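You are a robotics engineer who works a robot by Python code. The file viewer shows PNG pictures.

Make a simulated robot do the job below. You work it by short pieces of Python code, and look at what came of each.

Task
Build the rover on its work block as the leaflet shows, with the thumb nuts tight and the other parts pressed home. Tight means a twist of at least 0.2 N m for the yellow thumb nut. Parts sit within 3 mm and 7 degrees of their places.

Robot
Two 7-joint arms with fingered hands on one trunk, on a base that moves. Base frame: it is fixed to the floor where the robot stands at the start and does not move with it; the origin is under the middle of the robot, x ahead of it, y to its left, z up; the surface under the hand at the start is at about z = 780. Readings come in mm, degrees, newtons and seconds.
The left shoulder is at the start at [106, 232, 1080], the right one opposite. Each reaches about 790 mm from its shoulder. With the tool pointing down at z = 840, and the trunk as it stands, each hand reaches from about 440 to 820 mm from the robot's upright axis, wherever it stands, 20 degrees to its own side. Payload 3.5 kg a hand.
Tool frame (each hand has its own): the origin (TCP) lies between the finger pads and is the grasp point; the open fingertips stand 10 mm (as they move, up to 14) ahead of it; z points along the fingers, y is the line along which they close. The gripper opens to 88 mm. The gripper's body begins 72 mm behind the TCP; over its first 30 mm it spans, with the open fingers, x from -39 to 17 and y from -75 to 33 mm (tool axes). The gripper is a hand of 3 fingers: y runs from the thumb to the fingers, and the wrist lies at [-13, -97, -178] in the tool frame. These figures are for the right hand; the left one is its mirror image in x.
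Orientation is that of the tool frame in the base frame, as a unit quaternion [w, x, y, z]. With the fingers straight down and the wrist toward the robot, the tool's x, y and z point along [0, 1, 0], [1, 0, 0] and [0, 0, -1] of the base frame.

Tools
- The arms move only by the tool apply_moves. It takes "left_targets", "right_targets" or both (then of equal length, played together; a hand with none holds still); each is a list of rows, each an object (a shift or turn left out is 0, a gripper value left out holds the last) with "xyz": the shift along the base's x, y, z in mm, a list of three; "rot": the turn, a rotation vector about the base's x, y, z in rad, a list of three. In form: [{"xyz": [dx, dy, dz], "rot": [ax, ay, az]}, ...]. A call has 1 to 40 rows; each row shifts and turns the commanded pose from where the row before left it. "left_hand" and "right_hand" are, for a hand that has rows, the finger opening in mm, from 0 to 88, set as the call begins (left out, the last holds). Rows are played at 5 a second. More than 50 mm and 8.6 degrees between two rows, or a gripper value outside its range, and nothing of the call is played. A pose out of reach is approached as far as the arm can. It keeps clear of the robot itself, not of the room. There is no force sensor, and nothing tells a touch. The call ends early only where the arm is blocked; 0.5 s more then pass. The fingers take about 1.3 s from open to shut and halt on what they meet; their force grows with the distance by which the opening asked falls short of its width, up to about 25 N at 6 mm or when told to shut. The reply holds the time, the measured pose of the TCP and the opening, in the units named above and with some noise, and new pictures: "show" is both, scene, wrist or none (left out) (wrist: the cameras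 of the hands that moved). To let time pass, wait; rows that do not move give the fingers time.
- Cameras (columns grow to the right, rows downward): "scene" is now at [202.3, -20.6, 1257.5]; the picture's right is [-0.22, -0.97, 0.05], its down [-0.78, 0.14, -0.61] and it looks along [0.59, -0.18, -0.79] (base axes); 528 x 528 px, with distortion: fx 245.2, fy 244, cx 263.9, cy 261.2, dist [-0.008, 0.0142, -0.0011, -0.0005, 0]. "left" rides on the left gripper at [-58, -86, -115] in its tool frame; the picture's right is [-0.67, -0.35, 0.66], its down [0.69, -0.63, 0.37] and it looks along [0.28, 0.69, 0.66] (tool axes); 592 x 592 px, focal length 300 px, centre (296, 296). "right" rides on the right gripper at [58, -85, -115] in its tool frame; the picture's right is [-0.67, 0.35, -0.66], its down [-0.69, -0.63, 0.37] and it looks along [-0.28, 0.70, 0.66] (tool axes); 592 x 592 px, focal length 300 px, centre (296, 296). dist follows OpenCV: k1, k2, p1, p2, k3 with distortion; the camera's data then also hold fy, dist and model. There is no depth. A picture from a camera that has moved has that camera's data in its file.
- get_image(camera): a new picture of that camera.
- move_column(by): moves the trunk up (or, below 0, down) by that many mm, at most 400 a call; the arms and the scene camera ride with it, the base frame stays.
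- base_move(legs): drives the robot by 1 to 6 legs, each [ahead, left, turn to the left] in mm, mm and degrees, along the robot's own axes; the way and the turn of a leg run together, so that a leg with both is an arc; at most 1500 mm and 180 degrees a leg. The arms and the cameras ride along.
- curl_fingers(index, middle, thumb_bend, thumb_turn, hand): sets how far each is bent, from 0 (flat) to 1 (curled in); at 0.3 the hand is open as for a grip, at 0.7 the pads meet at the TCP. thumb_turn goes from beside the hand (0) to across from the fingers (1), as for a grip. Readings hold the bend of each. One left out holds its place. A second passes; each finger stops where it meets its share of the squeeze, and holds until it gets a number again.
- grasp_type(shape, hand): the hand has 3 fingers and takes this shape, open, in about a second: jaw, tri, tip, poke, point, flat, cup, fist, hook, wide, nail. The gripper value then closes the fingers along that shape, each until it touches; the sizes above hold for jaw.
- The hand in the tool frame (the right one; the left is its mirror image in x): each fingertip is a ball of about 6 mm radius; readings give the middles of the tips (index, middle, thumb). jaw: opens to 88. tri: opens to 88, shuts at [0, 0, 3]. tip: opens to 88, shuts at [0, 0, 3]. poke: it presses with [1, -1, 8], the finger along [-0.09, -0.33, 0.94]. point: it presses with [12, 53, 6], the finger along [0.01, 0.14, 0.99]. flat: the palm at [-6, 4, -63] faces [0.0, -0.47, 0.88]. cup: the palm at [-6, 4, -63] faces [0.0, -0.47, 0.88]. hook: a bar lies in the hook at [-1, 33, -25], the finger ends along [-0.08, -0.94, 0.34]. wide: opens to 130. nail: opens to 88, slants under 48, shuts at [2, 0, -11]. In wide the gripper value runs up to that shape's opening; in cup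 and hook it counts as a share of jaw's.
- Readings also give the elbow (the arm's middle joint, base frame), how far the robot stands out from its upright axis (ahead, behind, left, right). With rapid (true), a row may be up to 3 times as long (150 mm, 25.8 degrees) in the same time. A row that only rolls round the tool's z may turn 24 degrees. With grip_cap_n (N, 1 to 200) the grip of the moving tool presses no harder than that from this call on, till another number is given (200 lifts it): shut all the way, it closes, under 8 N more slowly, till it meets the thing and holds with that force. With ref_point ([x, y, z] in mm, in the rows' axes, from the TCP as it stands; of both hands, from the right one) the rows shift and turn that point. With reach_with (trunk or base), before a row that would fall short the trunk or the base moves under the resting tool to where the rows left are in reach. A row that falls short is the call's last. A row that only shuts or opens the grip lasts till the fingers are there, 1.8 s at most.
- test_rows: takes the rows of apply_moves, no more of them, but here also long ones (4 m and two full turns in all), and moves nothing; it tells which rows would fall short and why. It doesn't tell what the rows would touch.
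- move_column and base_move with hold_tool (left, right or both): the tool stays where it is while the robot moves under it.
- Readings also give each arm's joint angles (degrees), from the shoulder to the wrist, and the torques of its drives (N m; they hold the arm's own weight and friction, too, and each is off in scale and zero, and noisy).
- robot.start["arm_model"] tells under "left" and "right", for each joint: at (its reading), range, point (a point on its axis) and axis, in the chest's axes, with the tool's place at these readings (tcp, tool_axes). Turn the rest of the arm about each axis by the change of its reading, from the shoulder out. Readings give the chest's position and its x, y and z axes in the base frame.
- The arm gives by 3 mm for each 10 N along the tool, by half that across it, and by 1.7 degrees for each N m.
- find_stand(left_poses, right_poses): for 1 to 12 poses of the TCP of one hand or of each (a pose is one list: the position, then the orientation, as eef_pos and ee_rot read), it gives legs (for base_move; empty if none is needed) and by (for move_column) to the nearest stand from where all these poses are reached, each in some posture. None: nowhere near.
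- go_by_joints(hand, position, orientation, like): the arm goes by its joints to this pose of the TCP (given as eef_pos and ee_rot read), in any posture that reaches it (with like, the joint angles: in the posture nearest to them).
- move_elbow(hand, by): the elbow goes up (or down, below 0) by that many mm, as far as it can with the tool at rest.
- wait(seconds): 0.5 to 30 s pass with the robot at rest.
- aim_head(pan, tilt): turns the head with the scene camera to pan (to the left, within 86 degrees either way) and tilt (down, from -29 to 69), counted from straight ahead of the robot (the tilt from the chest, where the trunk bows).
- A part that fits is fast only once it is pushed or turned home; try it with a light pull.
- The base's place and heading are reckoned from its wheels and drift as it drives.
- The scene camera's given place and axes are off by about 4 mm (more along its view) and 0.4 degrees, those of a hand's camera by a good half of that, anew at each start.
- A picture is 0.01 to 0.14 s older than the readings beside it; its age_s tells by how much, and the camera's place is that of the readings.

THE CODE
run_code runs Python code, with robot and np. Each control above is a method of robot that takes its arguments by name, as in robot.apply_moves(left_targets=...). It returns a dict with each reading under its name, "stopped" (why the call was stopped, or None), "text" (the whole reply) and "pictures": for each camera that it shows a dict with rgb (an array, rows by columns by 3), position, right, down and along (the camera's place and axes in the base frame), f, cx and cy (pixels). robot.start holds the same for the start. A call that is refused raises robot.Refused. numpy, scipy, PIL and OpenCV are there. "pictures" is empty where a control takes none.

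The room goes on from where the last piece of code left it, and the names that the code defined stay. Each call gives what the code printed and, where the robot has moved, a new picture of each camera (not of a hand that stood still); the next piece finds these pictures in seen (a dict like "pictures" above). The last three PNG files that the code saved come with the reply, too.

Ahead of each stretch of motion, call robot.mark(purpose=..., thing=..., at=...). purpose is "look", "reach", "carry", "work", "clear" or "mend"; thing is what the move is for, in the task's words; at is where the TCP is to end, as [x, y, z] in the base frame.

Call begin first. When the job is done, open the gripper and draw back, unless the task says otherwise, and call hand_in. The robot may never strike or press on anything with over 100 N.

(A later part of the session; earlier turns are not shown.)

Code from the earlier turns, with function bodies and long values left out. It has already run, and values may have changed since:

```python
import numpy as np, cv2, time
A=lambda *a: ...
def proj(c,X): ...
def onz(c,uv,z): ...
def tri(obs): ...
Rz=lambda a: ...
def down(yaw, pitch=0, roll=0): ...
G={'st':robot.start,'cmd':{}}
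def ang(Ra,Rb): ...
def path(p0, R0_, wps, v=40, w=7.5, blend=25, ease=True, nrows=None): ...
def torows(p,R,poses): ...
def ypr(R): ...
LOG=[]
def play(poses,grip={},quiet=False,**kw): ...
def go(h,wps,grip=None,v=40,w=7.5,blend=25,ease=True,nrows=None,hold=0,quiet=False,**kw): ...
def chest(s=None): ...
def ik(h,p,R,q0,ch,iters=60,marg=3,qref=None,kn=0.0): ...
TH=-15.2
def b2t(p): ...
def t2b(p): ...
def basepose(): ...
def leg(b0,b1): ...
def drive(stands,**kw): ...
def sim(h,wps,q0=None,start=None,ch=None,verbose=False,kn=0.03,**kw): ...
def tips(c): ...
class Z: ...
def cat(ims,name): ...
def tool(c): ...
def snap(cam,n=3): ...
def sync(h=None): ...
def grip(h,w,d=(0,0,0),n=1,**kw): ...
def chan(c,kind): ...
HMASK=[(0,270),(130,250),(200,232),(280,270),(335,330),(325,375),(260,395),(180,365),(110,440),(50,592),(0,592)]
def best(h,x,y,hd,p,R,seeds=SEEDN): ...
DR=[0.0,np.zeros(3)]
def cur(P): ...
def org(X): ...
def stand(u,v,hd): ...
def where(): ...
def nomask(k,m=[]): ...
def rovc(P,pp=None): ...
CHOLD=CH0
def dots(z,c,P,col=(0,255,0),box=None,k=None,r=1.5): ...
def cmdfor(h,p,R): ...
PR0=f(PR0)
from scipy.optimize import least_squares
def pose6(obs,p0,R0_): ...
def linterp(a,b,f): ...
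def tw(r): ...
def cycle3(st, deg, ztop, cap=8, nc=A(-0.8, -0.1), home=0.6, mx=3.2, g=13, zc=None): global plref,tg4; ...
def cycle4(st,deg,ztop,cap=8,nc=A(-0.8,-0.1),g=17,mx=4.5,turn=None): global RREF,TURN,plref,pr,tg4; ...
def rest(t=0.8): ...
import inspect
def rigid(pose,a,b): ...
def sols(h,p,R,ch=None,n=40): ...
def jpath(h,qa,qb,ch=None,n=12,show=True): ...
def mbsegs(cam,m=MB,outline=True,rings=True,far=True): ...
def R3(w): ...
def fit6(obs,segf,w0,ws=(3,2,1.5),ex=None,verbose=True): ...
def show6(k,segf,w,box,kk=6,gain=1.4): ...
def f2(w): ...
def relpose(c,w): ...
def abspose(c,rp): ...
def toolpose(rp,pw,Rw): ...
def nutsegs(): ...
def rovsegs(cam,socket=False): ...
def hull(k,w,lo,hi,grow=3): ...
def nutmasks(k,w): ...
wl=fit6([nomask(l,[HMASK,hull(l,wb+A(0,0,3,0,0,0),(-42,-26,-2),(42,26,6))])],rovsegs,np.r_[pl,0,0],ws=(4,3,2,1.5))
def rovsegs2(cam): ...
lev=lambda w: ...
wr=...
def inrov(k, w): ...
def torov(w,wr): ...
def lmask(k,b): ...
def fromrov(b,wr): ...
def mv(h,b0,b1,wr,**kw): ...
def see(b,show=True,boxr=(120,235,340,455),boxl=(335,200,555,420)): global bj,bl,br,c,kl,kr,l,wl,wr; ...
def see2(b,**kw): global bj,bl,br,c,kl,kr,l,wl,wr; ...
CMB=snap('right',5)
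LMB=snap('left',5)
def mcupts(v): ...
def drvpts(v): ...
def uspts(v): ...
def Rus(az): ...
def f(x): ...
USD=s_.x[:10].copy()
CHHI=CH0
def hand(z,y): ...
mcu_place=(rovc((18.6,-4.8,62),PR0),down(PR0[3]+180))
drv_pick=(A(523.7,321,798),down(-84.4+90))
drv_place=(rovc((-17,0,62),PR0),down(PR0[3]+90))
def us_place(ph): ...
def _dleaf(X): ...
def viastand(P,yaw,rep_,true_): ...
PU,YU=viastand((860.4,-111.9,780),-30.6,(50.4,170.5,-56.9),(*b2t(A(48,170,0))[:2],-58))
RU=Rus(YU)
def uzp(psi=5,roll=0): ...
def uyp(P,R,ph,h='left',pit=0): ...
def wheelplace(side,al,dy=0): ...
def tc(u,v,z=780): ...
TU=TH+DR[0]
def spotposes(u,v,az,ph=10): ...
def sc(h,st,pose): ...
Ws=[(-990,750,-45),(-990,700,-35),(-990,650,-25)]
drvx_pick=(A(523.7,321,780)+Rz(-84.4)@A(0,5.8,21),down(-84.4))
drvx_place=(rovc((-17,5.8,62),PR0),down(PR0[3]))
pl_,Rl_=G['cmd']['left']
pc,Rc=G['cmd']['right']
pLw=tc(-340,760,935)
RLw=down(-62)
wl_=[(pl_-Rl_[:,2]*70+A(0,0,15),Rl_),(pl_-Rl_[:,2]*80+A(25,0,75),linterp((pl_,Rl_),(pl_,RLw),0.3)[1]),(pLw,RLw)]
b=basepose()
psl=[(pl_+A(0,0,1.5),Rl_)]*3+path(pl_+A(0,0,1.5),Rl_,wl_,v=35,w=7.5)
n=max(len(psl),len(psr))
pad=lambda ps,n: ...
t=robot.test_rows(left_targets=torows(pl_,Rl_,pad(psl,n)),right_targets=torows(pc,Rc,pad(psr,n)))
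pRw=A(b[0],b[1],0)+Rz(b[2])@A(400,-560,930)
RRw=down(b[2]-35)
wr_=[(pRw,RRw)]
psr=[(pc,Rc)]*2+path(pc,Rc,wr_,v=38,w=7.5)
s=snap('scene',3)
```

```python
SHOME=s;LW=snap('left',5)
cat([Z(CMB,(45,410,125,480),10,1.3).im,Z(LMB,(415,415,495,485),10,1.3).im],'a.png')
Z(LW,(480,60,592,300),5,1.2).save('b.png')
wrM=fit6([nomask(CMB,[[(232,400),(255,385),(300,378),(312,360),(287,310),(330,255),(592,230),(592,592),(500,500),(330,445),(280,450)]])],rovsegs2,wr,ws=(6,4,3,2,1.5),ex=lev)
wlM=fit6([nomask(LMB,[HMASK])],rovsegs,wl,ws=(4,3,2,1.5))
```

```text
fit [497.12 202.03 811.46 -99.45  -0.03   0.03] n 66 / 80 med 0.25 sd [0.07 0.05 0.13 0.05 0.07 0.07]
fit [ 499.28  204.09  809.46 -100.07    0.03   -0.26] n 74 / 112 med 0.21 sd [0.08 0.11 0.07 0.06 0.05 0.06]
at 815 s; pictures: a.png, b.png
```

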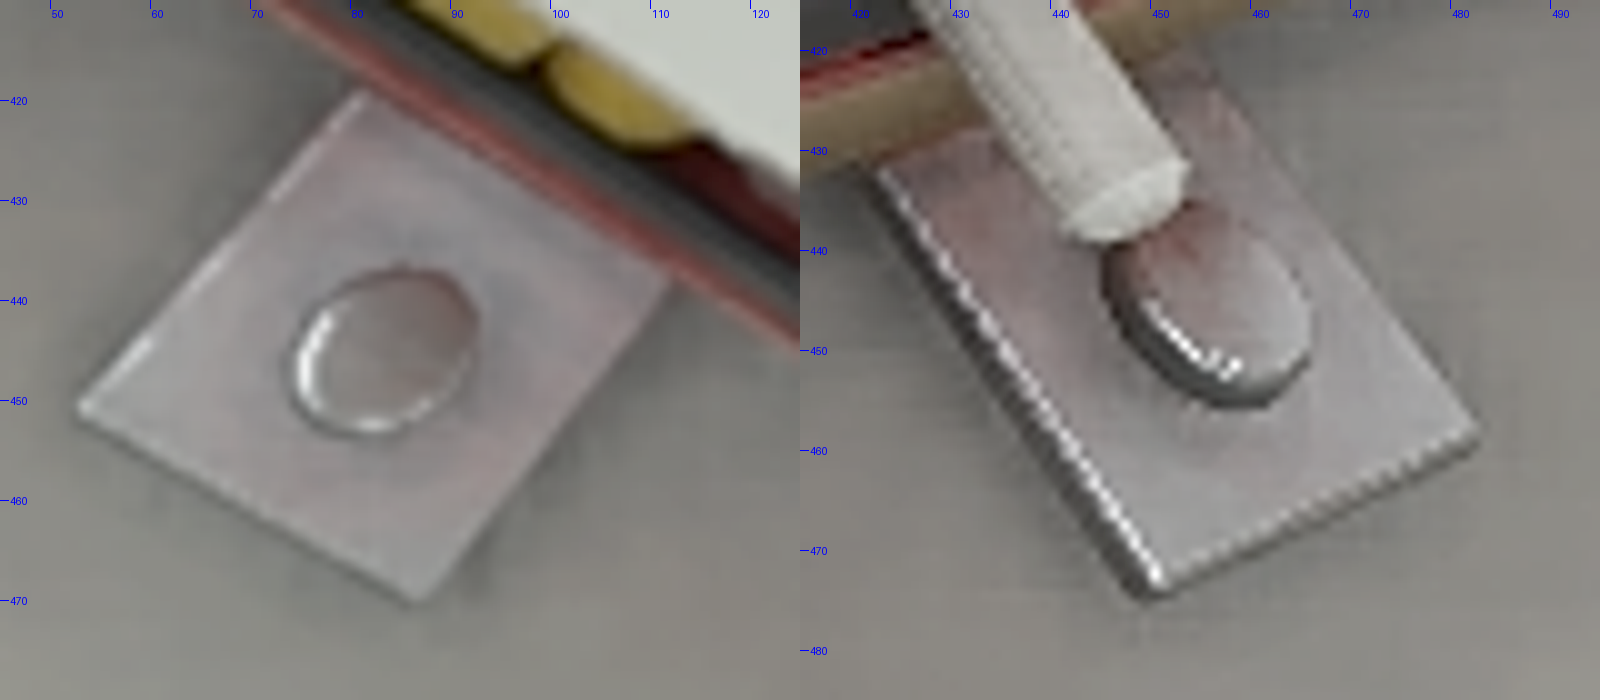

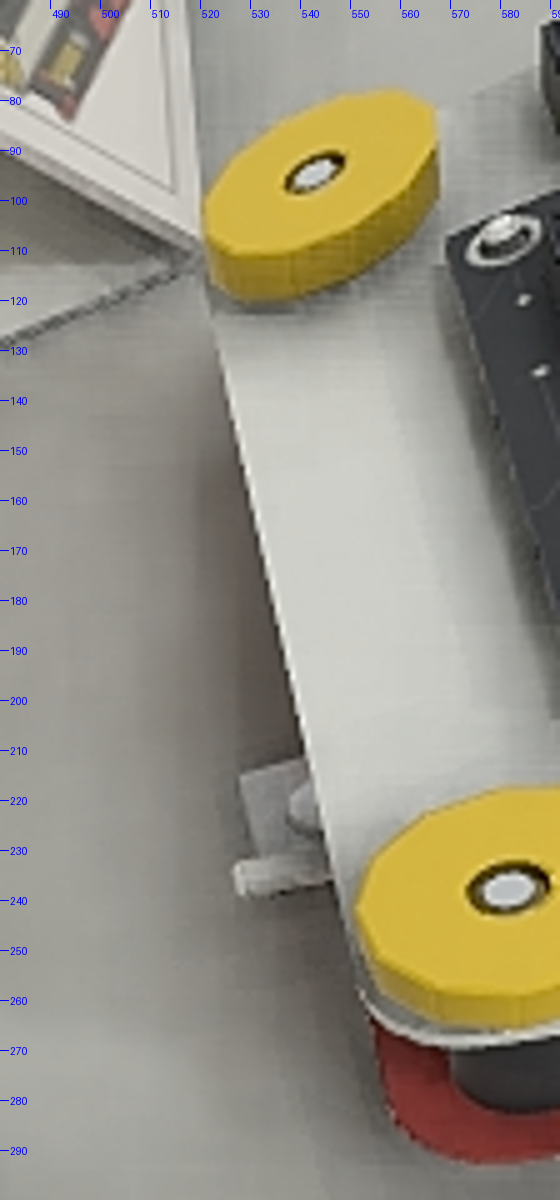

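```python
kr=inrov(CMB,wrM);kl=inrov(LMB,wlM)
TAB=[]
for nm,ur,ul in (('rear corner',(52.8,450.5),(451,473.5)),('front corner',(87,469.6),(482.7,458)),('screw',(83.8,444.7),(456.3,444.3))):
    X,e=tri([(kr,ur),(kl,ul)]);TAB.append(X);print(nm,X.round(1),e)
u=proj(kr,A(-29,-60,11));print(u)
Z(CMB,(20,375,75,425),14,1.2).save('a.png')
robot.mark(purpose='reach',thing='ultrasonic sensor',at=list(map(float,uzp()[0].round(0))))
r=robot.move_column(by=-110,hold_tool='both');G['st']=r;LOG.append(r);print(r['text'])
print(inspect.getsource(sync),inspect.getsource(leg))
```

```text
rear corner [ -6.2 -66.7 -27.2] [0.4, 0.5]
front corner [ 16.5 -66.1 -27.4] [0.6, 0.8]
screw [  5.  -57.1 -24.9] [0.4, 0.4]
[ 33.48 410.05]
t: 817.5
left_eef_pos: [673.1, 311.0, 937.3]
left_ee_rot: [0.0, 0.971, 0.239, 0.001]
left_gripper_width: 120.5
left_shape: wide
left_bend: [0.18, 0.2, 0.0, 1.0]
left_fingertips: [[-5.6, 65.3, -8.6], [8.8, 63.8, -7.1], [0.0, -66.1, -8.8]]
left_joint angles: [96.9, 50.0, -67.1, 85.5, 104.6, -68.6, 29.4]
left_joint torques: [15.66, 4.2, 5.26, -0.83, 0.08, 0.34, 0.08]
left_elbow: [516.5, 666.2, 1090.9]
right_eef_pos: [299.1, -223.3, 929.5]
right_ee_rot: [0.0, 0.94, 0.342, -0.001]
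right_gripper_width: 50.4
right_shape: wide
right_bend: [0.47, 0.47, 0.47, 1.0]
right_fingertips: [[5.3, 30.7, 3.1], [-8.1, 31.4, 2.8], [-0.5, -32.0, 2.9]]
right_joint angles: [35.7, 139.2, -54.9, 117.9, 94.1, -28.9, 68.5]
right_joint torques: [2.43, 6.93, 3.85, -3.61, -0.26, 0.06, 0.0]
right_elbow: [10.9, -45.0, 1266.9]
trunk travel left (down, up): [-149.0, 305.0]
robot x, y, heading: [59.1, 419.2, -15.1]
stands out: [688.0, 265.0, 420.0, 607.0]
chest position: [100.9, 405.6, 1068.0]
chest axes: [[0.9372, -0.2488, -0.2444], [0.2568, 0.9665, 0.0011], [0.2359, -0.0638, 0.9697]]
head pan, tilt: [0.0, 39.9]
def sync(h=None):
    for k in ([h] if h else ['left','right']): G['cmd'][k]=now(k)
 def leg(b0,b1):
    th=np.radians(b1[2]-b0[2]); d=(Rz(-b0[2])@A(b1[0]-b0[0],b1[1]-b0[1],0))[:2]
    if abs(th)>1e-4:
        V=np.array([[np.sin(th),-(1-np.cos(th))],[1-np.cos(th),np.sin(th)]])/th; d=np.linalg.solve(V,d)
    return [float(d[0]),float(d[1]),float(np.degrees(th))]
at 817 s; pictures: scene, a.png
```

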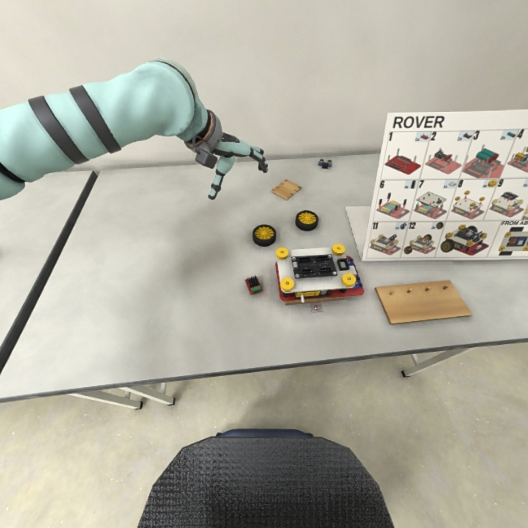

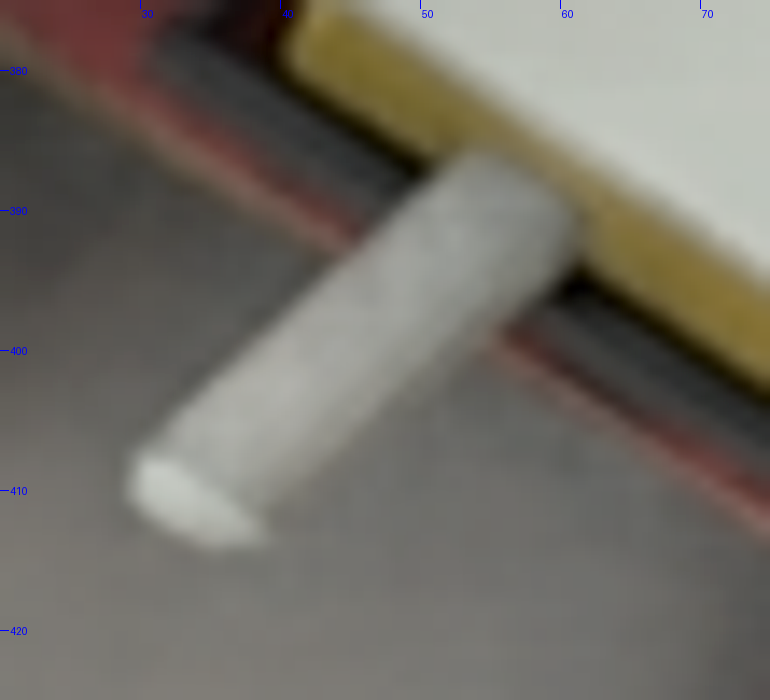

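```python
CH0=CHOLD;sync()
r=drive([stand(-930,520,-61)],hold_tool='left');where()
print(r['left_joint angles'],r['right_joint angles'],r['left_eef_pos'])
```

```text
base [ 70.1 232.1 -44. ] t 822.4 stop None out [448.0, 256.0, 578.0, 606.0]
table-frame stand [-924.  586.] -49.9
[78.3, 138.3, -83.9, 120.7, 141.9, -41.9, -21.3] [35.7, 139.1, -54.6, 117.6, 95.0, -29.3, 67.9] [673.3, 323.7, 935.3]
at 822 s; pictures: scene, right, left
```

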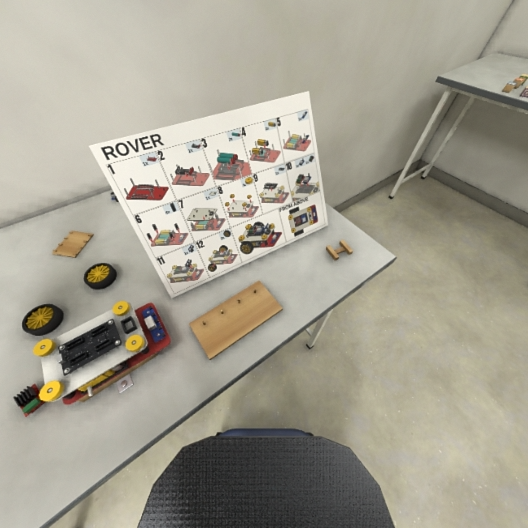

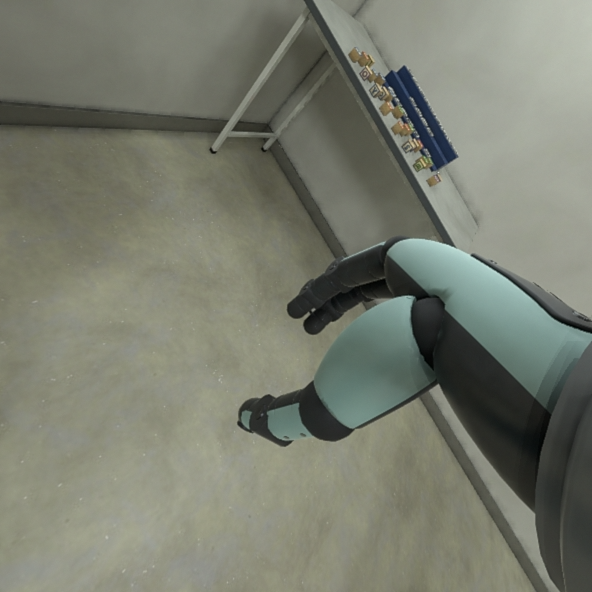

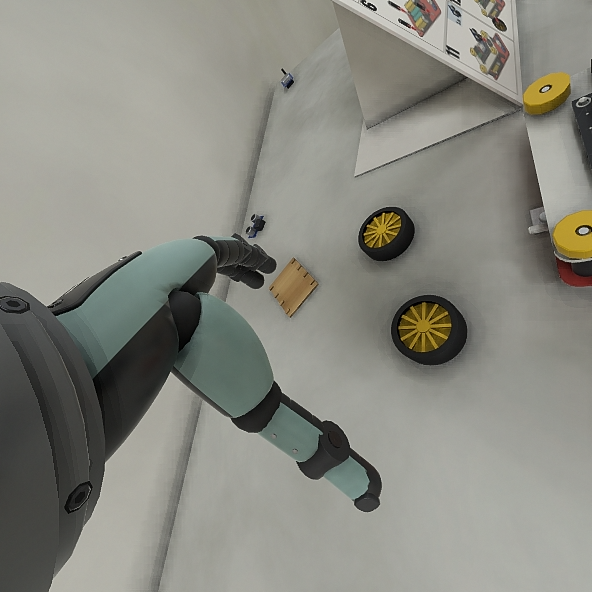

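```python
print(r['text'][-400:])
l=snap('left',4)
def cen_yellow(k,u,rad=14):
    y=chan(k,'yel');Y,X=np.mgrid[0:y.shape[0],0:y.shape[1]];m=(np.hypot(X-u[0],Y-u[1])<rad)&(y>35);return A(X[m].mean()+0.5,Y[m].mean()+0.5)
A0=A([onz(LW,u,z_) for u,z_ in (((543,94.7),855),((581.8,237.7),855),((421.5,331),801),((381,232),801))])
A1=A([onz(l,u,z_) for u,z_ in (((545,89.5),855),((583,230),855),((422.5,326.5),801),((382.5,228),801))])
print((A1-A0).round(1))
print(onz(LW,(254.5,229),790),onz(l,(256.5,225.5),790),PU+RU@A(10,0,18))
for R_ in (uzp(5),uzp(7)):
    o=best('left',*basepose(),*R_);print(o)
q,ok,W=ik('left',*uzp(6),[52,73,-39,40,73,-52,49],chest());print(q.round(),ok)
```

```text
oint torques: [3.64, 7.47, 3.52, -3.2, -0.13, 0.26, -0.06]
right_elbow: [-189.0, -152.6, 1263.9]
trunk travel left (down, up): [-149.0, 306.0]
robot x, y, heading: [70.1, 232.1, -44.0]
stands out: [448.0, 256.0, 578.0, 606.0]
chest position: [104.7, 198.5, 1066.1]
chest axes: [[0.6997, -0.6707, -0.2461], [0.6919, 0.722, -0.0005], [0.178, -0.17, 0.9692]]
head pan, tilt: [0.0, 39.9]
cut short: leg 1
[[ 2.2  9.2  0. ]
 [-0.2  8.3  0. ]
 [-1.  11.   0. ]
 [ 0.9 11.6  0. ]]
[907.8   -2.85 790.  ] [908.33  13.46 790.  ] [908.68 -25.98 790.  ]
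None
None
[ 81.  38. -46.  21.  64. -49.  35.] True
at 822 s; pictures: none, as the robot has not moved
```

```python
DR[1]=DR[1]+A(0.5,10,0)
z=Z(l,(235,203,280,248),20,1.5)
z.save('a.png')
```

```text
at 822 s; pictures: a.png
```

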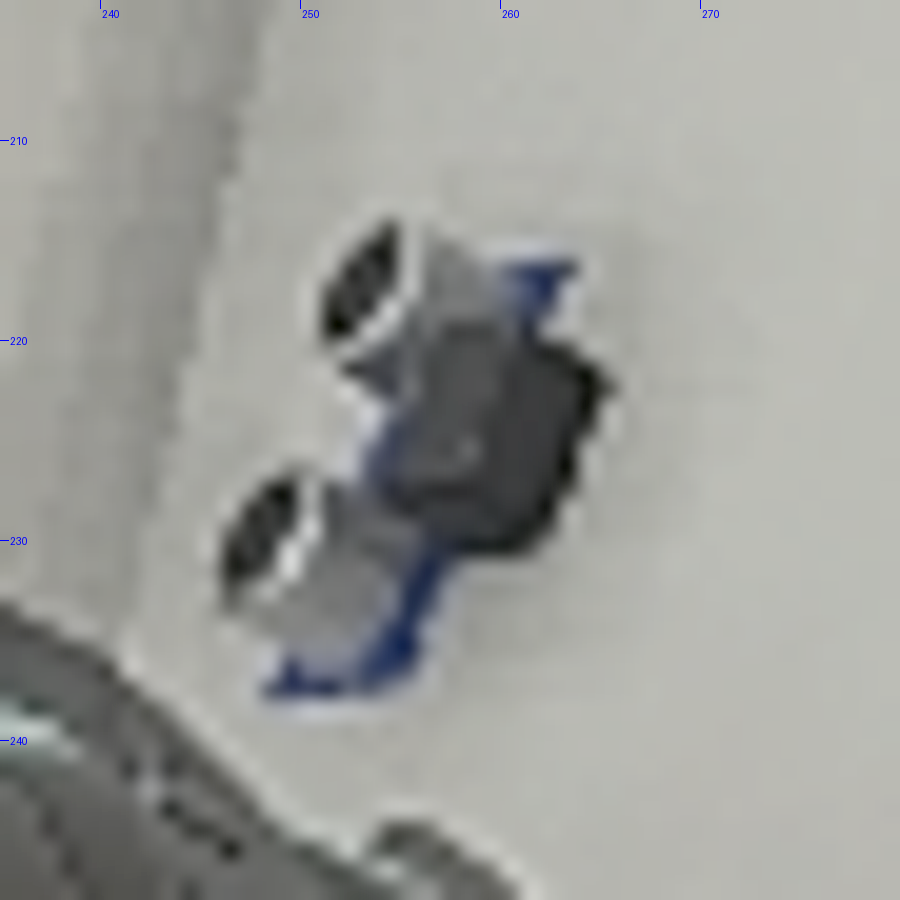

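```python
UP=uspts(USD)
def usfit(k,U,x0,z=779.5):
    s_=least_squares(lambda w:np.concatenate([proj(k,A(w[0],w[1],z)+Rus(w[2])@A(UP[n]))-A(u) for n,u in U.items()]),x0);print(s_.x.round(1),np.abs(s_.fun).max().round(1));return s_.x
w=usfit(l,{'dA':(253,217.3),'dB':(248.2,229.8),'bbA':(263.7,216.3),'bbB':(255.3,237.3),'qA':(265.8,222.2),'qB':(261.8,230.6),'btB':(248.3,237.5)},(900,10,-25))
PU=A(w[0],w[1],779.5);YU=w[2];RU=Rus(YU);print(b2t(org(PU)))
pp_,Rp_=uzp(5);pl_,Rl_=G['cmd']['left']
wps=[(pp_+A(-60,70,90),Rp_),(pp_+A(-8,4,45),Rp_),(pp_,Rp_)]
sim('left',wps,verbose=True)
ps=path(pl_,Rl_,wps,v=40);print(robot.test_rows(left_targets=torows(pl_,Rl_,ps))['text'])
```

```text
[900.4  13.  -24.9] 0.5
[-68.17 494.81 779.5 ]
[683. 311. 931.] [-59.   0.   0.] True [ 77. 135. -82. 120. 136. -39. -15.] [240. 307. 197.] [ 432.  571. 1202.]
[702. 286. 926.] [-55.   1.   0.] True [ 72. 130. -77. 118. 127. -36.  -3.] [221. 285. 191.] [ 457.  558. 1200.]
[725. 254. 919.] [-51.   1.   0.] True [ 66. 123. -69. 116. 115. -35.  14.] [201. 257. 184.] [ 488.  541. 1190.]
[747. 223. 912.] [-46.   2.   0.] True [ 63. 115. -62. 112. 103. -39.  31.] [183. 228. 177.] [ 518.  524. 1170.]
[770. 191. 905.] [-42.   3.   0.] True [ 63. 107. -58. 107.  94. -46.  45.] [165. 200. 171.] [ 545.  504. 1143.]
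[793. 160. 898.] [-37.   3.   0.] True [ 65.  98. -57. 101.  88. -54.  54.] [124. 172. 164.] [ 569.  477. 1115.]
[816. 129. 891.] [-33.   4.   0.] True [ 68.  89. -56.  94.  83. -60.  61.] [ 86. 143. 157.] [ 589.  445. 1091.]
[839.  97. 885.] [-28.   5.   0.] True [ 71.  81. -56.  86.  80. -65.  65.] [ 54. 115. 150.] [ 602.  408. 1070.]
[861.  67. 873.] [-25.   5.   0.] True [ 74.  73. -57.  76.  76. -66.  65.] [ 45.  88. 139.] [ 610.  368. 1052.]
[883.  40. 855.] [-25.   5.   0.] True [ 76.  64. -57.  63.  75. -64.  59.] [ 62.  63. 121.] [ 611.  326. 1036.]
[902.  16. 834.] [-25.   5.   0.] True [ 79.  55. -56.  47.  73. -59.  51.] [ 70.  40. 100.] [ 605.  279. 1022.]
[911.   8. 807.] [-25.   5.   0.] True [ 79.  49. -55.  36.  73. -54.  44.] [79. 30. 73.] [ 597.  251. 1010.]
[914.   7. 790.] [-25.   5.   0.] True [ 79.  45. -54.  30.  72. -50.  39.] [78. 27. 56.] [ 591.  236. 1003.]
sim left rows 13 ok True clear leaf/wall/table [45. 27. 56.] jointmargin 12 q [ 79.  45. -54.  30.  72. -50.  39.] elbow [ 591.  236. 1003.]
every row is in reach
left fingertips at the last pose, as now bent (base frame): [[969.0, -26.0, 805.0], [975.0, -14.0, 804.0], [852.0, 33.0, 794.0]]
at 822 s; pictures: scene
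```

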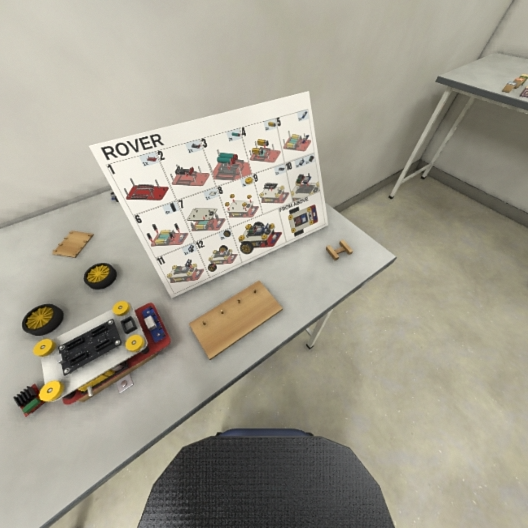

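```python
wps=[(pp_+A(-45,90,85),Rp_),(pp_+A(-4,6,38),Rp_)]
sim('left',wps)
robot.mark(purpose='reach',thing='ultrasonic sensor',at=list(map(float,pp_.round(0))))
r=go('left',wps,grip=46,v=35,grip_cap_n=9)
l=snap('left',5);LU1=l
u=proj(l,PU+RU@A(7,0,17));box=(int(u[0])-60,int(u[1])-60,int(u[0])+60,int(u[1])+60);z=Z(l,box,9,1.4);dots(z,l,A([PU+RU@A(v) for v in UP.values()]),(255,0,0),box=box[:2],k=9,r=2);z.save('a.png')
```

```text
sim left rows 12 ok True clear leaf/wall/table [66. 32. 94.] jointmargin 12 q [ 80.  52. -57.  41.  74. -57.  47.] elbow [ 602.  264. 1020.]
t=825.6 left p=[910.9  11.2 828.5] ypr=[-24.6   5.    0.1] err=[ 1.  -1.5  0.5] rerr=[ 0.1 -0.   0.3] w=46.1 q=[80, 53, -59, 42, 75, -56, 48] stop=None
at 826 s; pictures: scene, left, a.png
```

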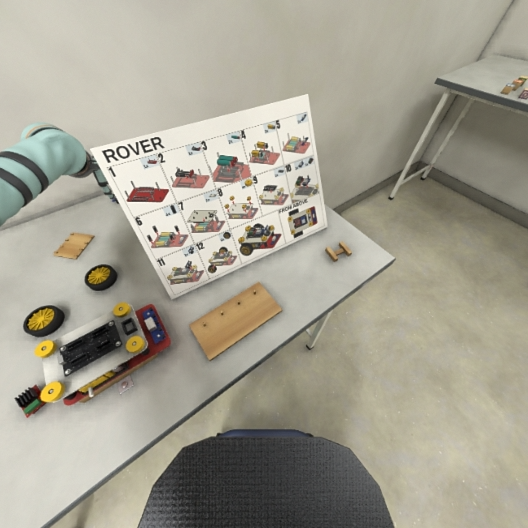

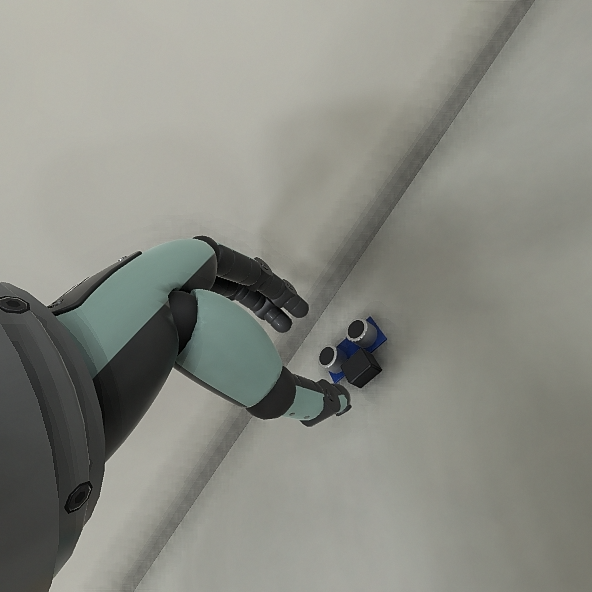

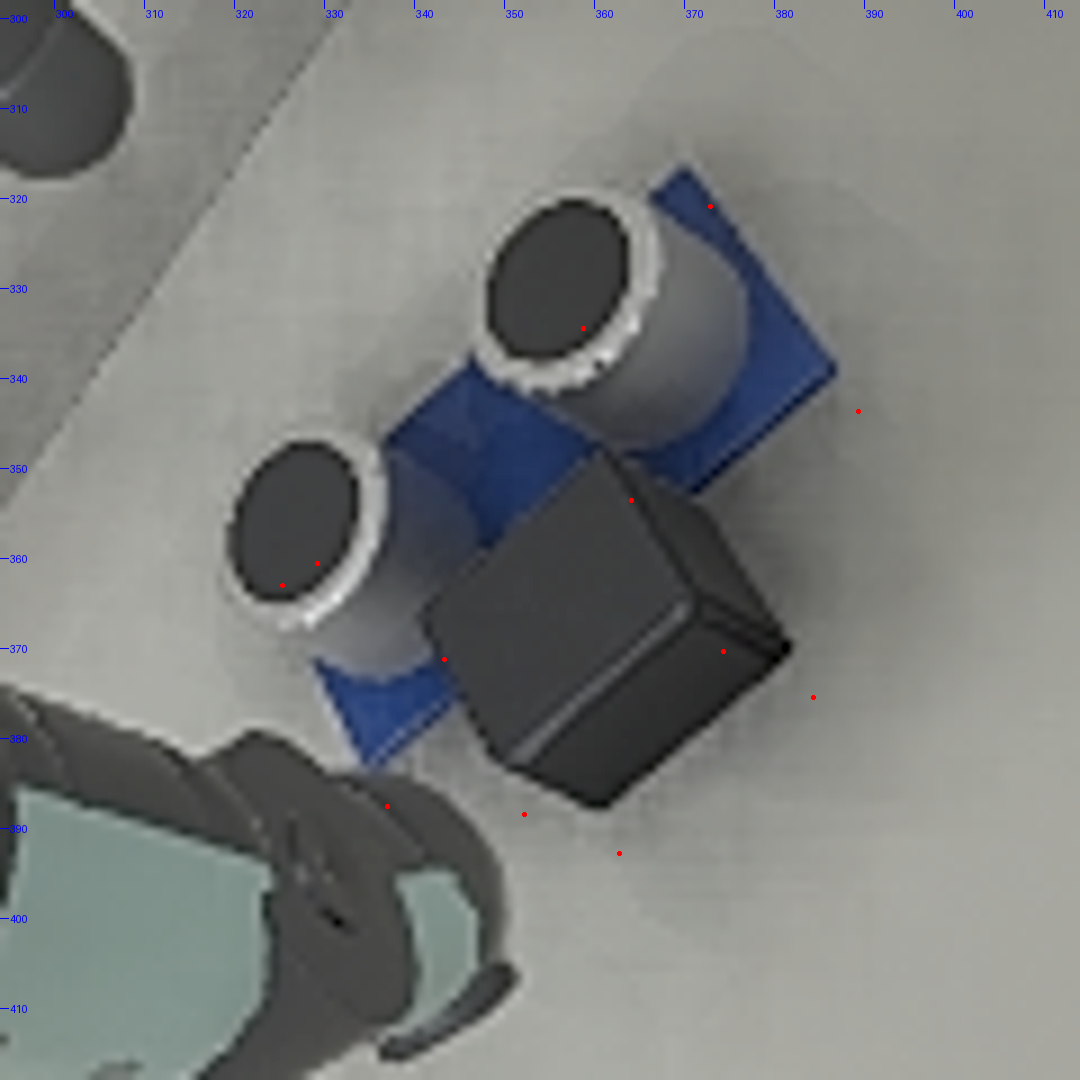

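```python
U1={'dA':(356,329),'dB':(326.7,356),'btA':(370,316.2),'bbA':(386.7,338.3),'bbB':(334.8,383),'ptA':(361,347.7),'ptB':(340.3,365.7),'qA':(382,370),'qB':(360.5,388)}
w=usfit(l,U1,(900,13,-25))
s_=least_squares(lambda w:np.concatenate([proj(l,w[:3]+Rus(w[3])@A(UP[n]))-A(u) for n,u in U1.items()]),np.r_[w[:2],779.5,w[2]]);print(s_.x.round(1),np.abs(s_.fun).max().round(1))
PU=A(w[0],w[1],779.5);YU=w[2];RU=Rus(YU)
Rg=down(YU,3);pg=PU+RU@A(11.3,0,15.2)+Rg[:,0]*(-1.7)
p,R=cmdfor('left',pg,Rg)
r=go('left',[(p,R)],v=12)
l=snap('left',4);print(((tips(l)-PU)@RU).round(1))
u=proj(l,PU+RU@A(7,0,17));box=(int(u[0])-60,int(u[1])-60,int(u[0])+60,int(u[1])+60);z=Z(l,box,9,1.4);dots(z,l,A([PU+RU@A(v) for v in UP.values()]),(255,0,0),box=box[:2],k=9,r=2);z.save('a.png')
```

```text
[903.8  11.  -24.3] 1.0
[901.5  10.9 782.6 -24.4] 0.5
t=827.1 left p=[916.5   3.5 791.5] ypr=[-24.7   3.2   0.1] err=[ 0.5 -1.2  1.1] rerr=[ 0.1 -0.3 -0.1] w=46.0 q=[82, 43, -59, 23, 79, -50, 34] stop=None
[[  9.2   6.6  43.2]
 [ 10.8  -7.5  43.8]
 [  7.1   1.4 -14.8]]
at 827 s; pictures: scene, left, a.png
```

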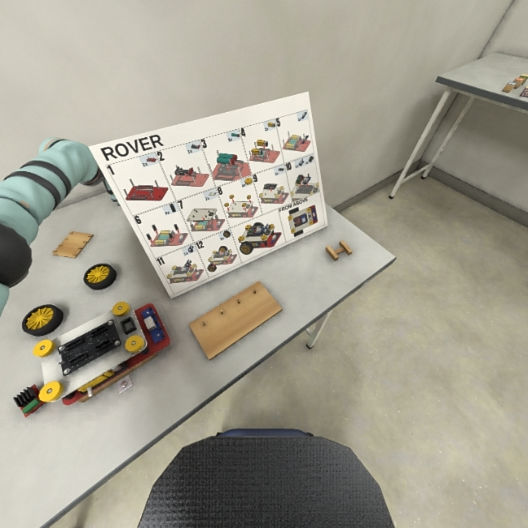

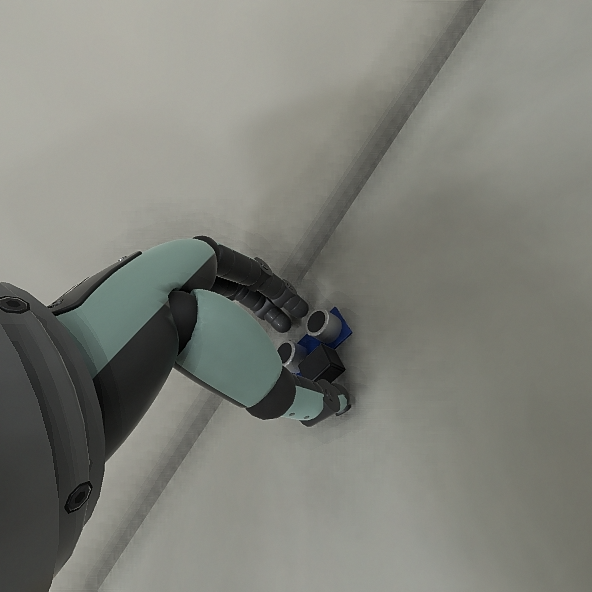

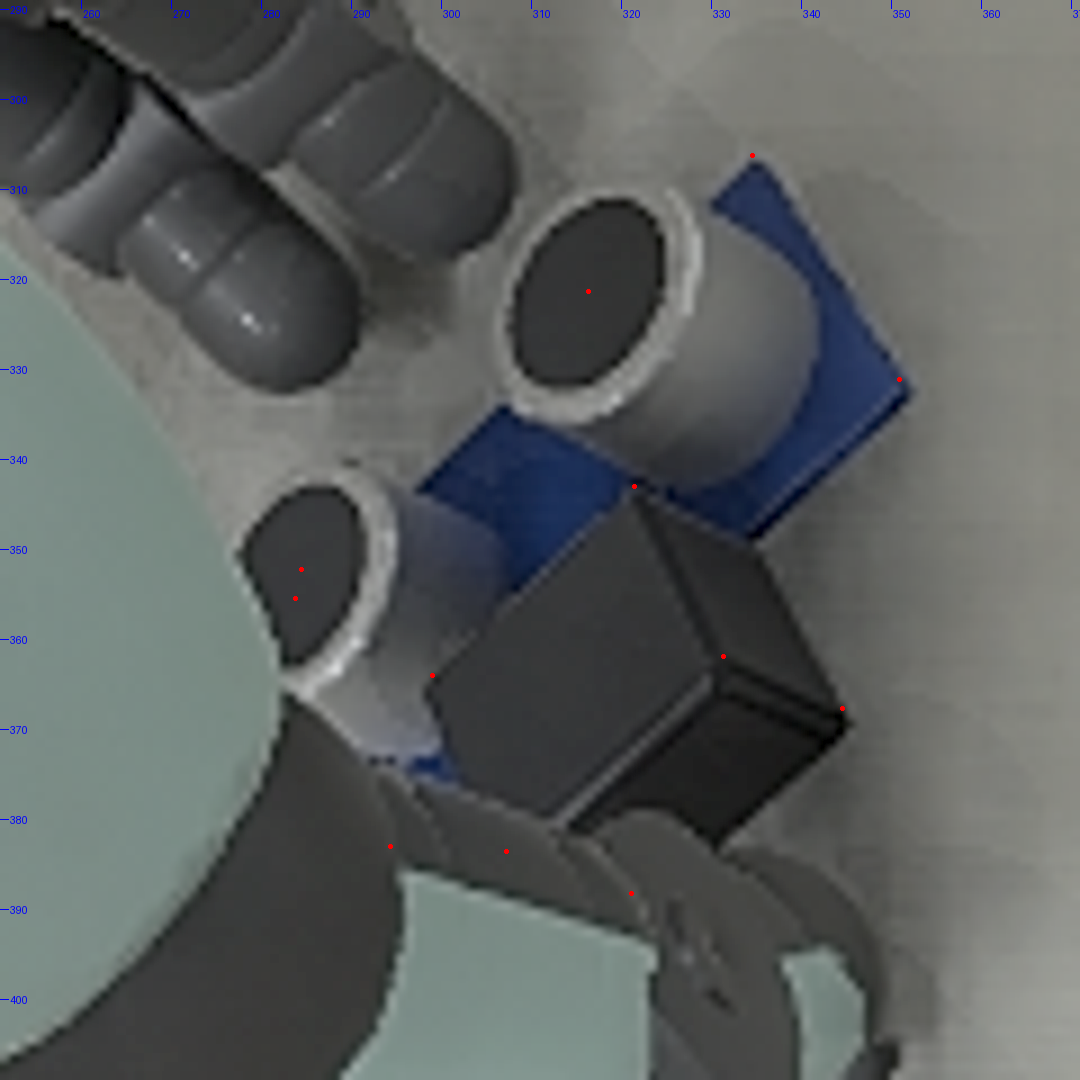

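```python
r=grip('left',24,n=6,grip_cap_n=9)
robot.mark(purpose='carry',thing='ultrasonic sensor',at=list(map(float,tc(-590,240,791).round(0))))
pc,Rc=G['cmd']['left'];r=play({'left':[(pc+A(0,0,3),Rc),(pc+A(-1,1,10),Rc),(pc+A(-3,3,20),Rc)]});print(r['left_fingertips'])
l=snap('left',4);LU2=l;Z(l,(240,285,370,415),8,1.4).save('a.png')
```

```text
t=829.3 left p=[916.7   3.3 791. ] ypr=[-24.7   3.2   0.1] err=[ 0.6 -1.4  0.7] rerr=[ 0.1 -0.3 -0.1] w=27.9 q=[82, 43, -59, 23, 79, -50, 34] stop=None
tips [[-4.7, 17.7, 3.0], [9.6, 20.7, 3.4], [-0.4, -18.5, 1.2]]
t=830.8 left p=[910.7   4.7 811.4] ypr=[-24.7   3.3   0.1] err=[-2.3 -3.   1. ] rerr=[ 0.  -0.4 -0.1] w=27.9 q=[81, 49, -59, 35, 77, -55, 44] stop=None
[[-4.7, 17.7, 3.0], [9.6, 20.7, 3.4], [-0.4, -18.5, 1.2]]
at 831 s; pictures: scene, left, a.png
```

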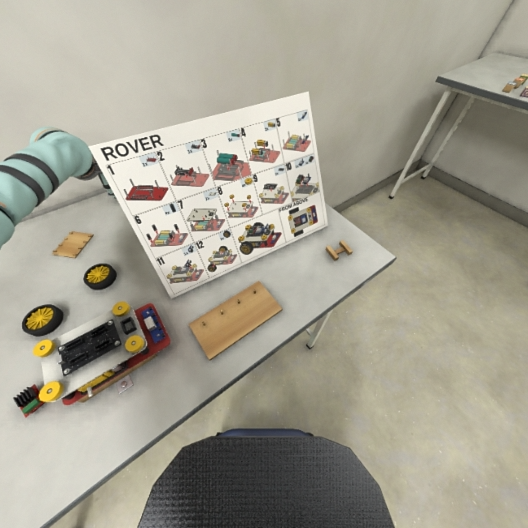

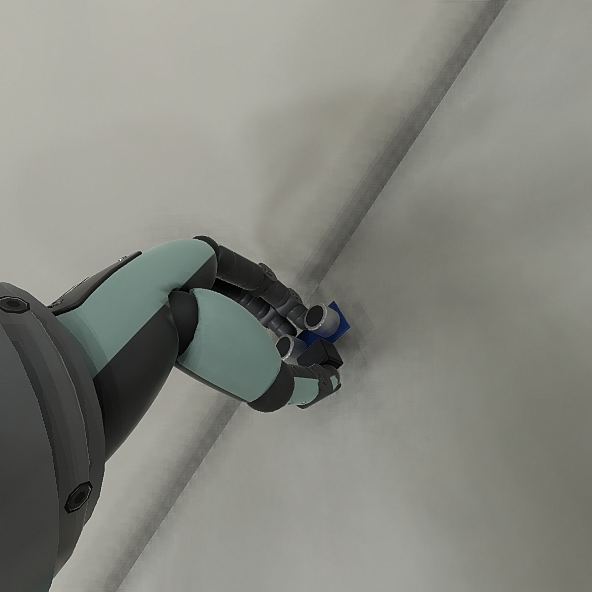

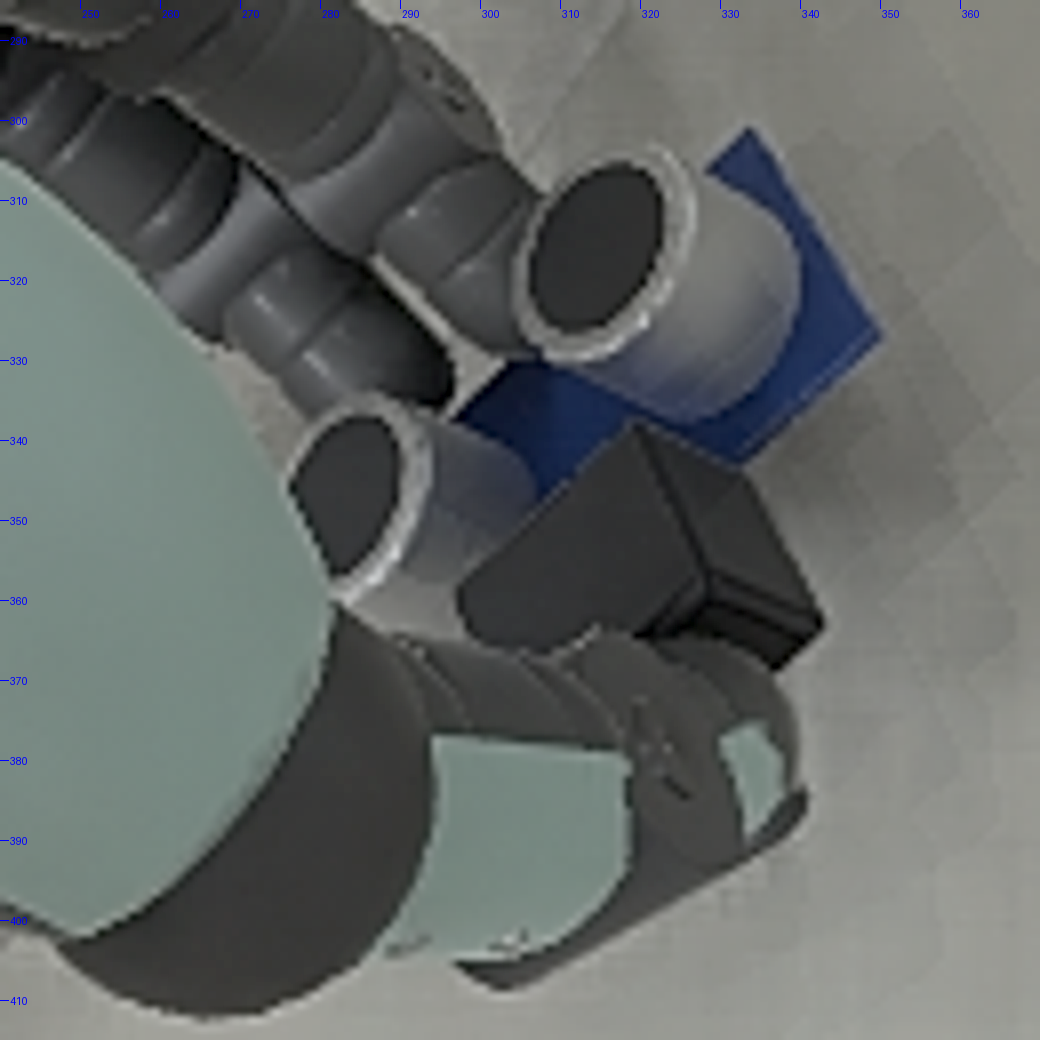

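```python
_d=DR[1].copy();DR[1]=_d-A(0.5,10,0)
print('tray',[b2t(org(onz(SHOME,u,786))).round()[:2] for u in ((352.5,326),(411.5,320.5),(428,350),(364.5,356))]);DR[1]=_d
PR1=PR0+A(1.5,12,0,0);PR0o=PR0.copy();PR0=PR1
W_=(-990,660,-27);bt=b2t(org((*basepose()[:2],0)));here=(bt[0],bt[1],basepose()[2]-DR[0])
for (u,v) in ((-590,230),(-590,150),(-620,500)):
  for az in (40,55,165,180,195,210):
    a,b=spotposes(u,v,az)
    print((u,v,az),'L@R',sc('left',(-915,-190,48),a) if az<100 else '','L@here',sc('left',here,a) if az>100 else '','R@W',sc('right',W_,b))
```

```text
tray [array([-523.,  480.]), array([-522.,  310.]), array([-608.,  313.]), array([-607.,  479.])]
(-590, 230, 40) L@R (40, [78, 20, -68, 97, 55, -93, 95]) L@here  R@W (22, [30, 6, 11, 122, 28, -140, 71])
(-590, 230, 55) L@R (38, [80, 15, -69, 93, 59, -107, 115]) L@here  R@W (19, [25, 20, 6, 125, 46, -136, 71])
(-590, 230, 165) L@R  L@here None R@W (36, [25, 72, -12, 101, 128, -82, -50])
(-590, 230, 180) L@R  L@here (27, [83, 8, -52, 52, 137, -115, -52]) R@W (28, [31, 69, -13, 95, 136, -98, -58])
(-590, 230, 195) L@R  L@here (36, [78, 14, -52, 65, 128, -100, -42]) R@W (21, [36, 64, -14, 89, 143, -116, -62])
(-590, 230, 210) L@R  L@here (40, [75, 20, -53, 76, 118, -86, -31]) R@W (13, [44, 65, -23, 84, 151, -126, -69])
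(-590, 150, 40) L@R (36, [79, 13, -72, 103, 57, -105, 110]) L@here  R@W (28, [50, 84, -50, 116, 73, -100, 118])
(-590, 150, 55) L@R (31, [81, 8, -73, 98, 64, -120, 131]) L@here  R@W (26, [43, 88, -45, 118, 66, -85, 99])
(-590, 150, 165) L@R  L@here None R@W (29, [26, 70, -6, 85, 135, -96, -58])
(-590, 150, 180) L@R  L@here None R@W (24, [33, 63, -3, 78, 140, -119, -60])
(-590, 150, 195) L@R  L@here None R@W (14, [41, 67, -16, 71, 150, -126, -70])
(-590, 150, 210) L@R  L@here (26, [86, 3, -50, 43, 120, -88, -44]) R@W (7, [47, 64, -20, 65, 157, -142, -73])
(-620, 500, 40) L@R (40, [83, 22, -53, 44, 69, -55, 30]) L@here  R@W (6, [153, 0, -140, 120, 115, -48, 166])
(-620, 500, 55) L@R (40, [84, 21, -57, 47, 58, -62, 57]) L@here  R@W (3, [161, -8, -144, 125, 95, -33, 169])
(-620, 500, 165) L@R  L@here (22, [65, 52, -61, 122, 142, -104, -49]) R@W (12, [34, 37, -27, 132, 89, -101, 5])
(-620, 500, 180) L@R  L@here (19, [50, 50, -45, 125, 136, -108, -35]) R@W (17, [38, 40, -28, 127, 101, -100, -10])
(-620, 500, 195) L@R  L@here (14, [43, 53, -40, 130, 128, -99, -28]) R@W (22, [43, 43, -31, 122, 113, -101, -24])
(-620, 500, 210) L@R  L@here (9, [34, 52, -32, 135, 118, -96, -18]) R@W (28, [54, 50, -44, 116, 123, -94, -41])
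at 831 s; pictures: none, as the robot has not moved
```

```python
U2={'dA':(314.4,316),'btA':(333.7,300.8),'bbA':(350.3,326.5),'ptA':(319.7,337.6),'ptB':(297,358.7),'qA':(343.2,363),'dB':(282.7,346.7)}
p_,R_=pose6([(l,[UP[n] for n in U2],list(U2.values()))],PU+A(-4,2,20),RU);p,R=tool(l);RPU=(R.T@(p_-p),R.T@R_);print(RPU[0].round(1),ang(R_,RU))
AZ=-177;Rset=Rus(AZ+TU);Pset=tc(-585,245,780)-Rset@A(0,0,20)
pS,RS=toolpose(RPU,Pset,Rset);print(pS.round(1),ypr(RS))
pc,Rc=G['cmd']['left']
wps=[(pc+A(-45,85,75),down(-35)),(tc(-300,640,905),down(-70)),(tc(-500,560,915),down(-115)),(tc(-570,330,880),down(-170)),(pS+A(0,0,25),RS)]
sim('left',wps,verbose=True,v=42,w=8,blend=40)
ps=path(pc,Rc,wps,v=42,w=8,blend=40);print(robot.test_rows(left_targets=torows(pc,Rc,ps+[(pS,RS)]))['text'])
```

```text
pos [898.1  10.3 802.4] yaw,pitch,roll [139.  -89.5  15.6] rms 0.24
[ -0.2 -14.3   8.1] 1.238542488814533
[ 355.9 -150.5  788.9] [174.38   2.88   0.25]
[906.  20. 822.] [-26.   3.  -0.] True [ 79.  53. -57.  41.  79. -57.  43.] [84. 35. 87.] [ 602.  266. 1022.]
[894.  43. 841.] [-29.   2.   0.] True [ 77.  61. -55.  53.  81. -62.  45.] [ 82.  50. 107.] [ 609.  308. 1030.]
[879.  71. 866.] [-32.   1.   0.] True [ 74.  69. -53.  64.  86. -65.  44.] [ 71.  70. 131.] [ 611.  349. 1043.]
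[857.  96. 883.] [-37.   0.   0.] True [ 70.  76. -50.  74.  91. -66.  42.] [ 78.  97. 148.] [ 606.  388. 1056.]
[825. 118. 890.] [-44.  -0.   0.] True [ 64.  84. -47.  84.  96. -64.  37.] [ 97. 133. 155.] [ 596.  427. 1069.]
[790. 138. 894.] [-51.  -0.   0.] True [ 58.  91. -45.  94. 101. -59.  31.] [126. 173. 159.] [ 581.  461. 1087.]
[755. 159. 898.] [-58.  -0.   0.] True [ 52.  99. -42. 102. 108. -53.  22.] [130. 211. 163.] [ 562.  489. 1112.]
[720. 179. 902.] [-65.  -0.   0.] True [ 45. 108. -41. 109. 117. -45.   9.] [129. 249. 167.] [ 540.  508. 1145.]
[685. 188. 905.] [-72.  -0.   0.] True [ 43. 114. -42. 115. 126. -39.  -5.] [119. 287. 170.] [ 522.  515. 1173.]
[648. 184. 907.] [-80.  -0.   0.] True [ 44. 117. -43. 120. 131. -38. -13.] [103. 322. 172.] [ 514.  518. 1183.]
[612. 176. 909.] [-88.  -0.   0.] True [ 47. 118. -44. 125. 134. -39. -18.] [ 92. 345. 174.] [ 511.  519. 1186.]
[576. 168. 911.] [-96.  -0.   0.] True [ 49. 117. -44. 130. 135. -40. -20.] [ 92. 366. 176.] [ 512.  519. 1185.]
[540. 160. 912.] [-103.   -0.    0.] True [ 51. 116. -43. 135. 135. -43. -21.] [104. 388. 177.] [ 516.  518. 1180.]
[505. 150. 914.] [-111.   -0.    0.] True [ 52. 112. -40. 138. 134. -46. -19.] [121. 408. 179.] [ 527.  512. 1167.]
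[479. 131. 912.] [-119.   -0.    0.] True [ 53. 102. -37. 139. 130. -55. -12.] [132. 418. 177.] [ 555.  494. 1130.]
[462. 102. 908.] [-127.   -0.    0.] True [ 58.  89. -37. 136. 127. -66.  -7.] [130. 416. 173.] [ 584.  455. 1081.]
[447.  72. 903.] [-134.   -0.    0.] True [ 64.  78. -41. 132. 127. -73.  -6.] [123. 392. 168.] [ 601.  407. 1050.]
[432.  41. 898.] [-142.   -0.    0.] True [ 69.  69. -45. 127. 128. -78.  -8.] [123. 377. 163.] [ 608.  359. 1031.]
[417.  11. 893.] [-150.   -0.    0.] True [ 73.  60. -49. 120. 129. -83. -11.] [116. 369. 158.] [ 608.  313. 1019.]
[402. -20. 888.] [-158.   -0.    0.] True [ 77.  52. -52. 113. 131. -87. -16.] [110. 369. 153.] [ 601.  268. 1011.]
[388. -50. 882.] [-165.    0.   -0.] True [ 80.  44. -55. 105. 134. -91. -21.] [100. 375. 147.] [ 588.  225. 1007.]
[376. -81. 868.] [-172.    1.   -0.] True [ 82.  36. -56.  95. 136. -96. -28.] [ 88. 387. 133.] [569. 187. 999.]
[ 366. -112.  845.] [-178.    2.    0.] True [  83.   28.  -58.   83.  138. -100.  -36.] [ 81. 407. 110.] [544. 154. 987.]
[ 360. -137.  825.] [177.   2.   0.] True [  84.   21.  -58.   72.  139. -104.  -43.] [ 66. 427.  90.] [519. 127. 979.]
[ 356. -151.  814.] [174.   3.   0.] True [  84.   16.  -57.   64.  139. -107.  -47.] [ 58. 432.  79.] [501. 111. 976.]
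sim left rows 25 ok True clear leaf/wall/table [58. 35. 79.] jointmargin 5 q [  84.   16.  -57.   64.  139. -107.  -47.] elbow [501. 111. 976.]
every row is in reach
left fingertips at the last pose, as now bent (base frame): [[337.0, -145.0, 788.0], [332.0, -159.0, 787.0], [373.0, -153.0, 787.0]]
at 831 s; pictures: scene
```

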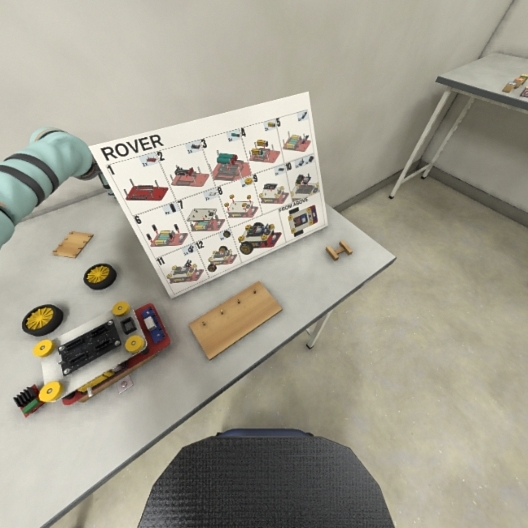

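```python
wps=[(pc+A(-45,85,70),down(-40)),(tc(-300,640,895),down(-92)),(tc(-490,555,905),down(-142)),(tc(-565,340,870),down(-174)),(pS+A(0,0,14),RS)]
sim('left',wps,v=42,w=8.3,blend=40)
ps=path(pc,Rc,wps,v=42,w=8.3,blend=40);t=robot.test_rows(left_targets=torows(pc,Rc,ps+[(pS,RS)]))['text'];print(t)
if t.startswith('every'):
    r=play({'left':ps});print(r['left_fingertips'])
    l=snap('left',4);Z(l,(240,285,370,415),8,1.4).save('a.png')
```

```text
sim left rows 25 ok True clear leaf/wall/table [52. 36. 68.] jointmargin 15 q [  83.   15.  -56.   63.  137. -108.  -48.] elbow [497. 112. 967.]
every row is in reach
left fingertips at the last pose, as now bent (base frame): [[337.0, -146.0, 788.0], [332.0, -159.0, 787.0], [373.0, -153.0, 787.0]]
t=836.9 left p=[ 356.  -153.3  802.8] ypr=[174.5   3.1   0.1] err=[ 0.1 -2.7 -0.1] rerr=[0.2 0.2 0.1] w=26.2 q=[85, 16, -60, 63, 140, -104, -50] stop=None
[[-3.9, 17.6, 1.6], [9.2, 22.0, 3.1], [0.9, -18.5, 2.4]]
at 837 s; pictures: scene, left, a.png
```

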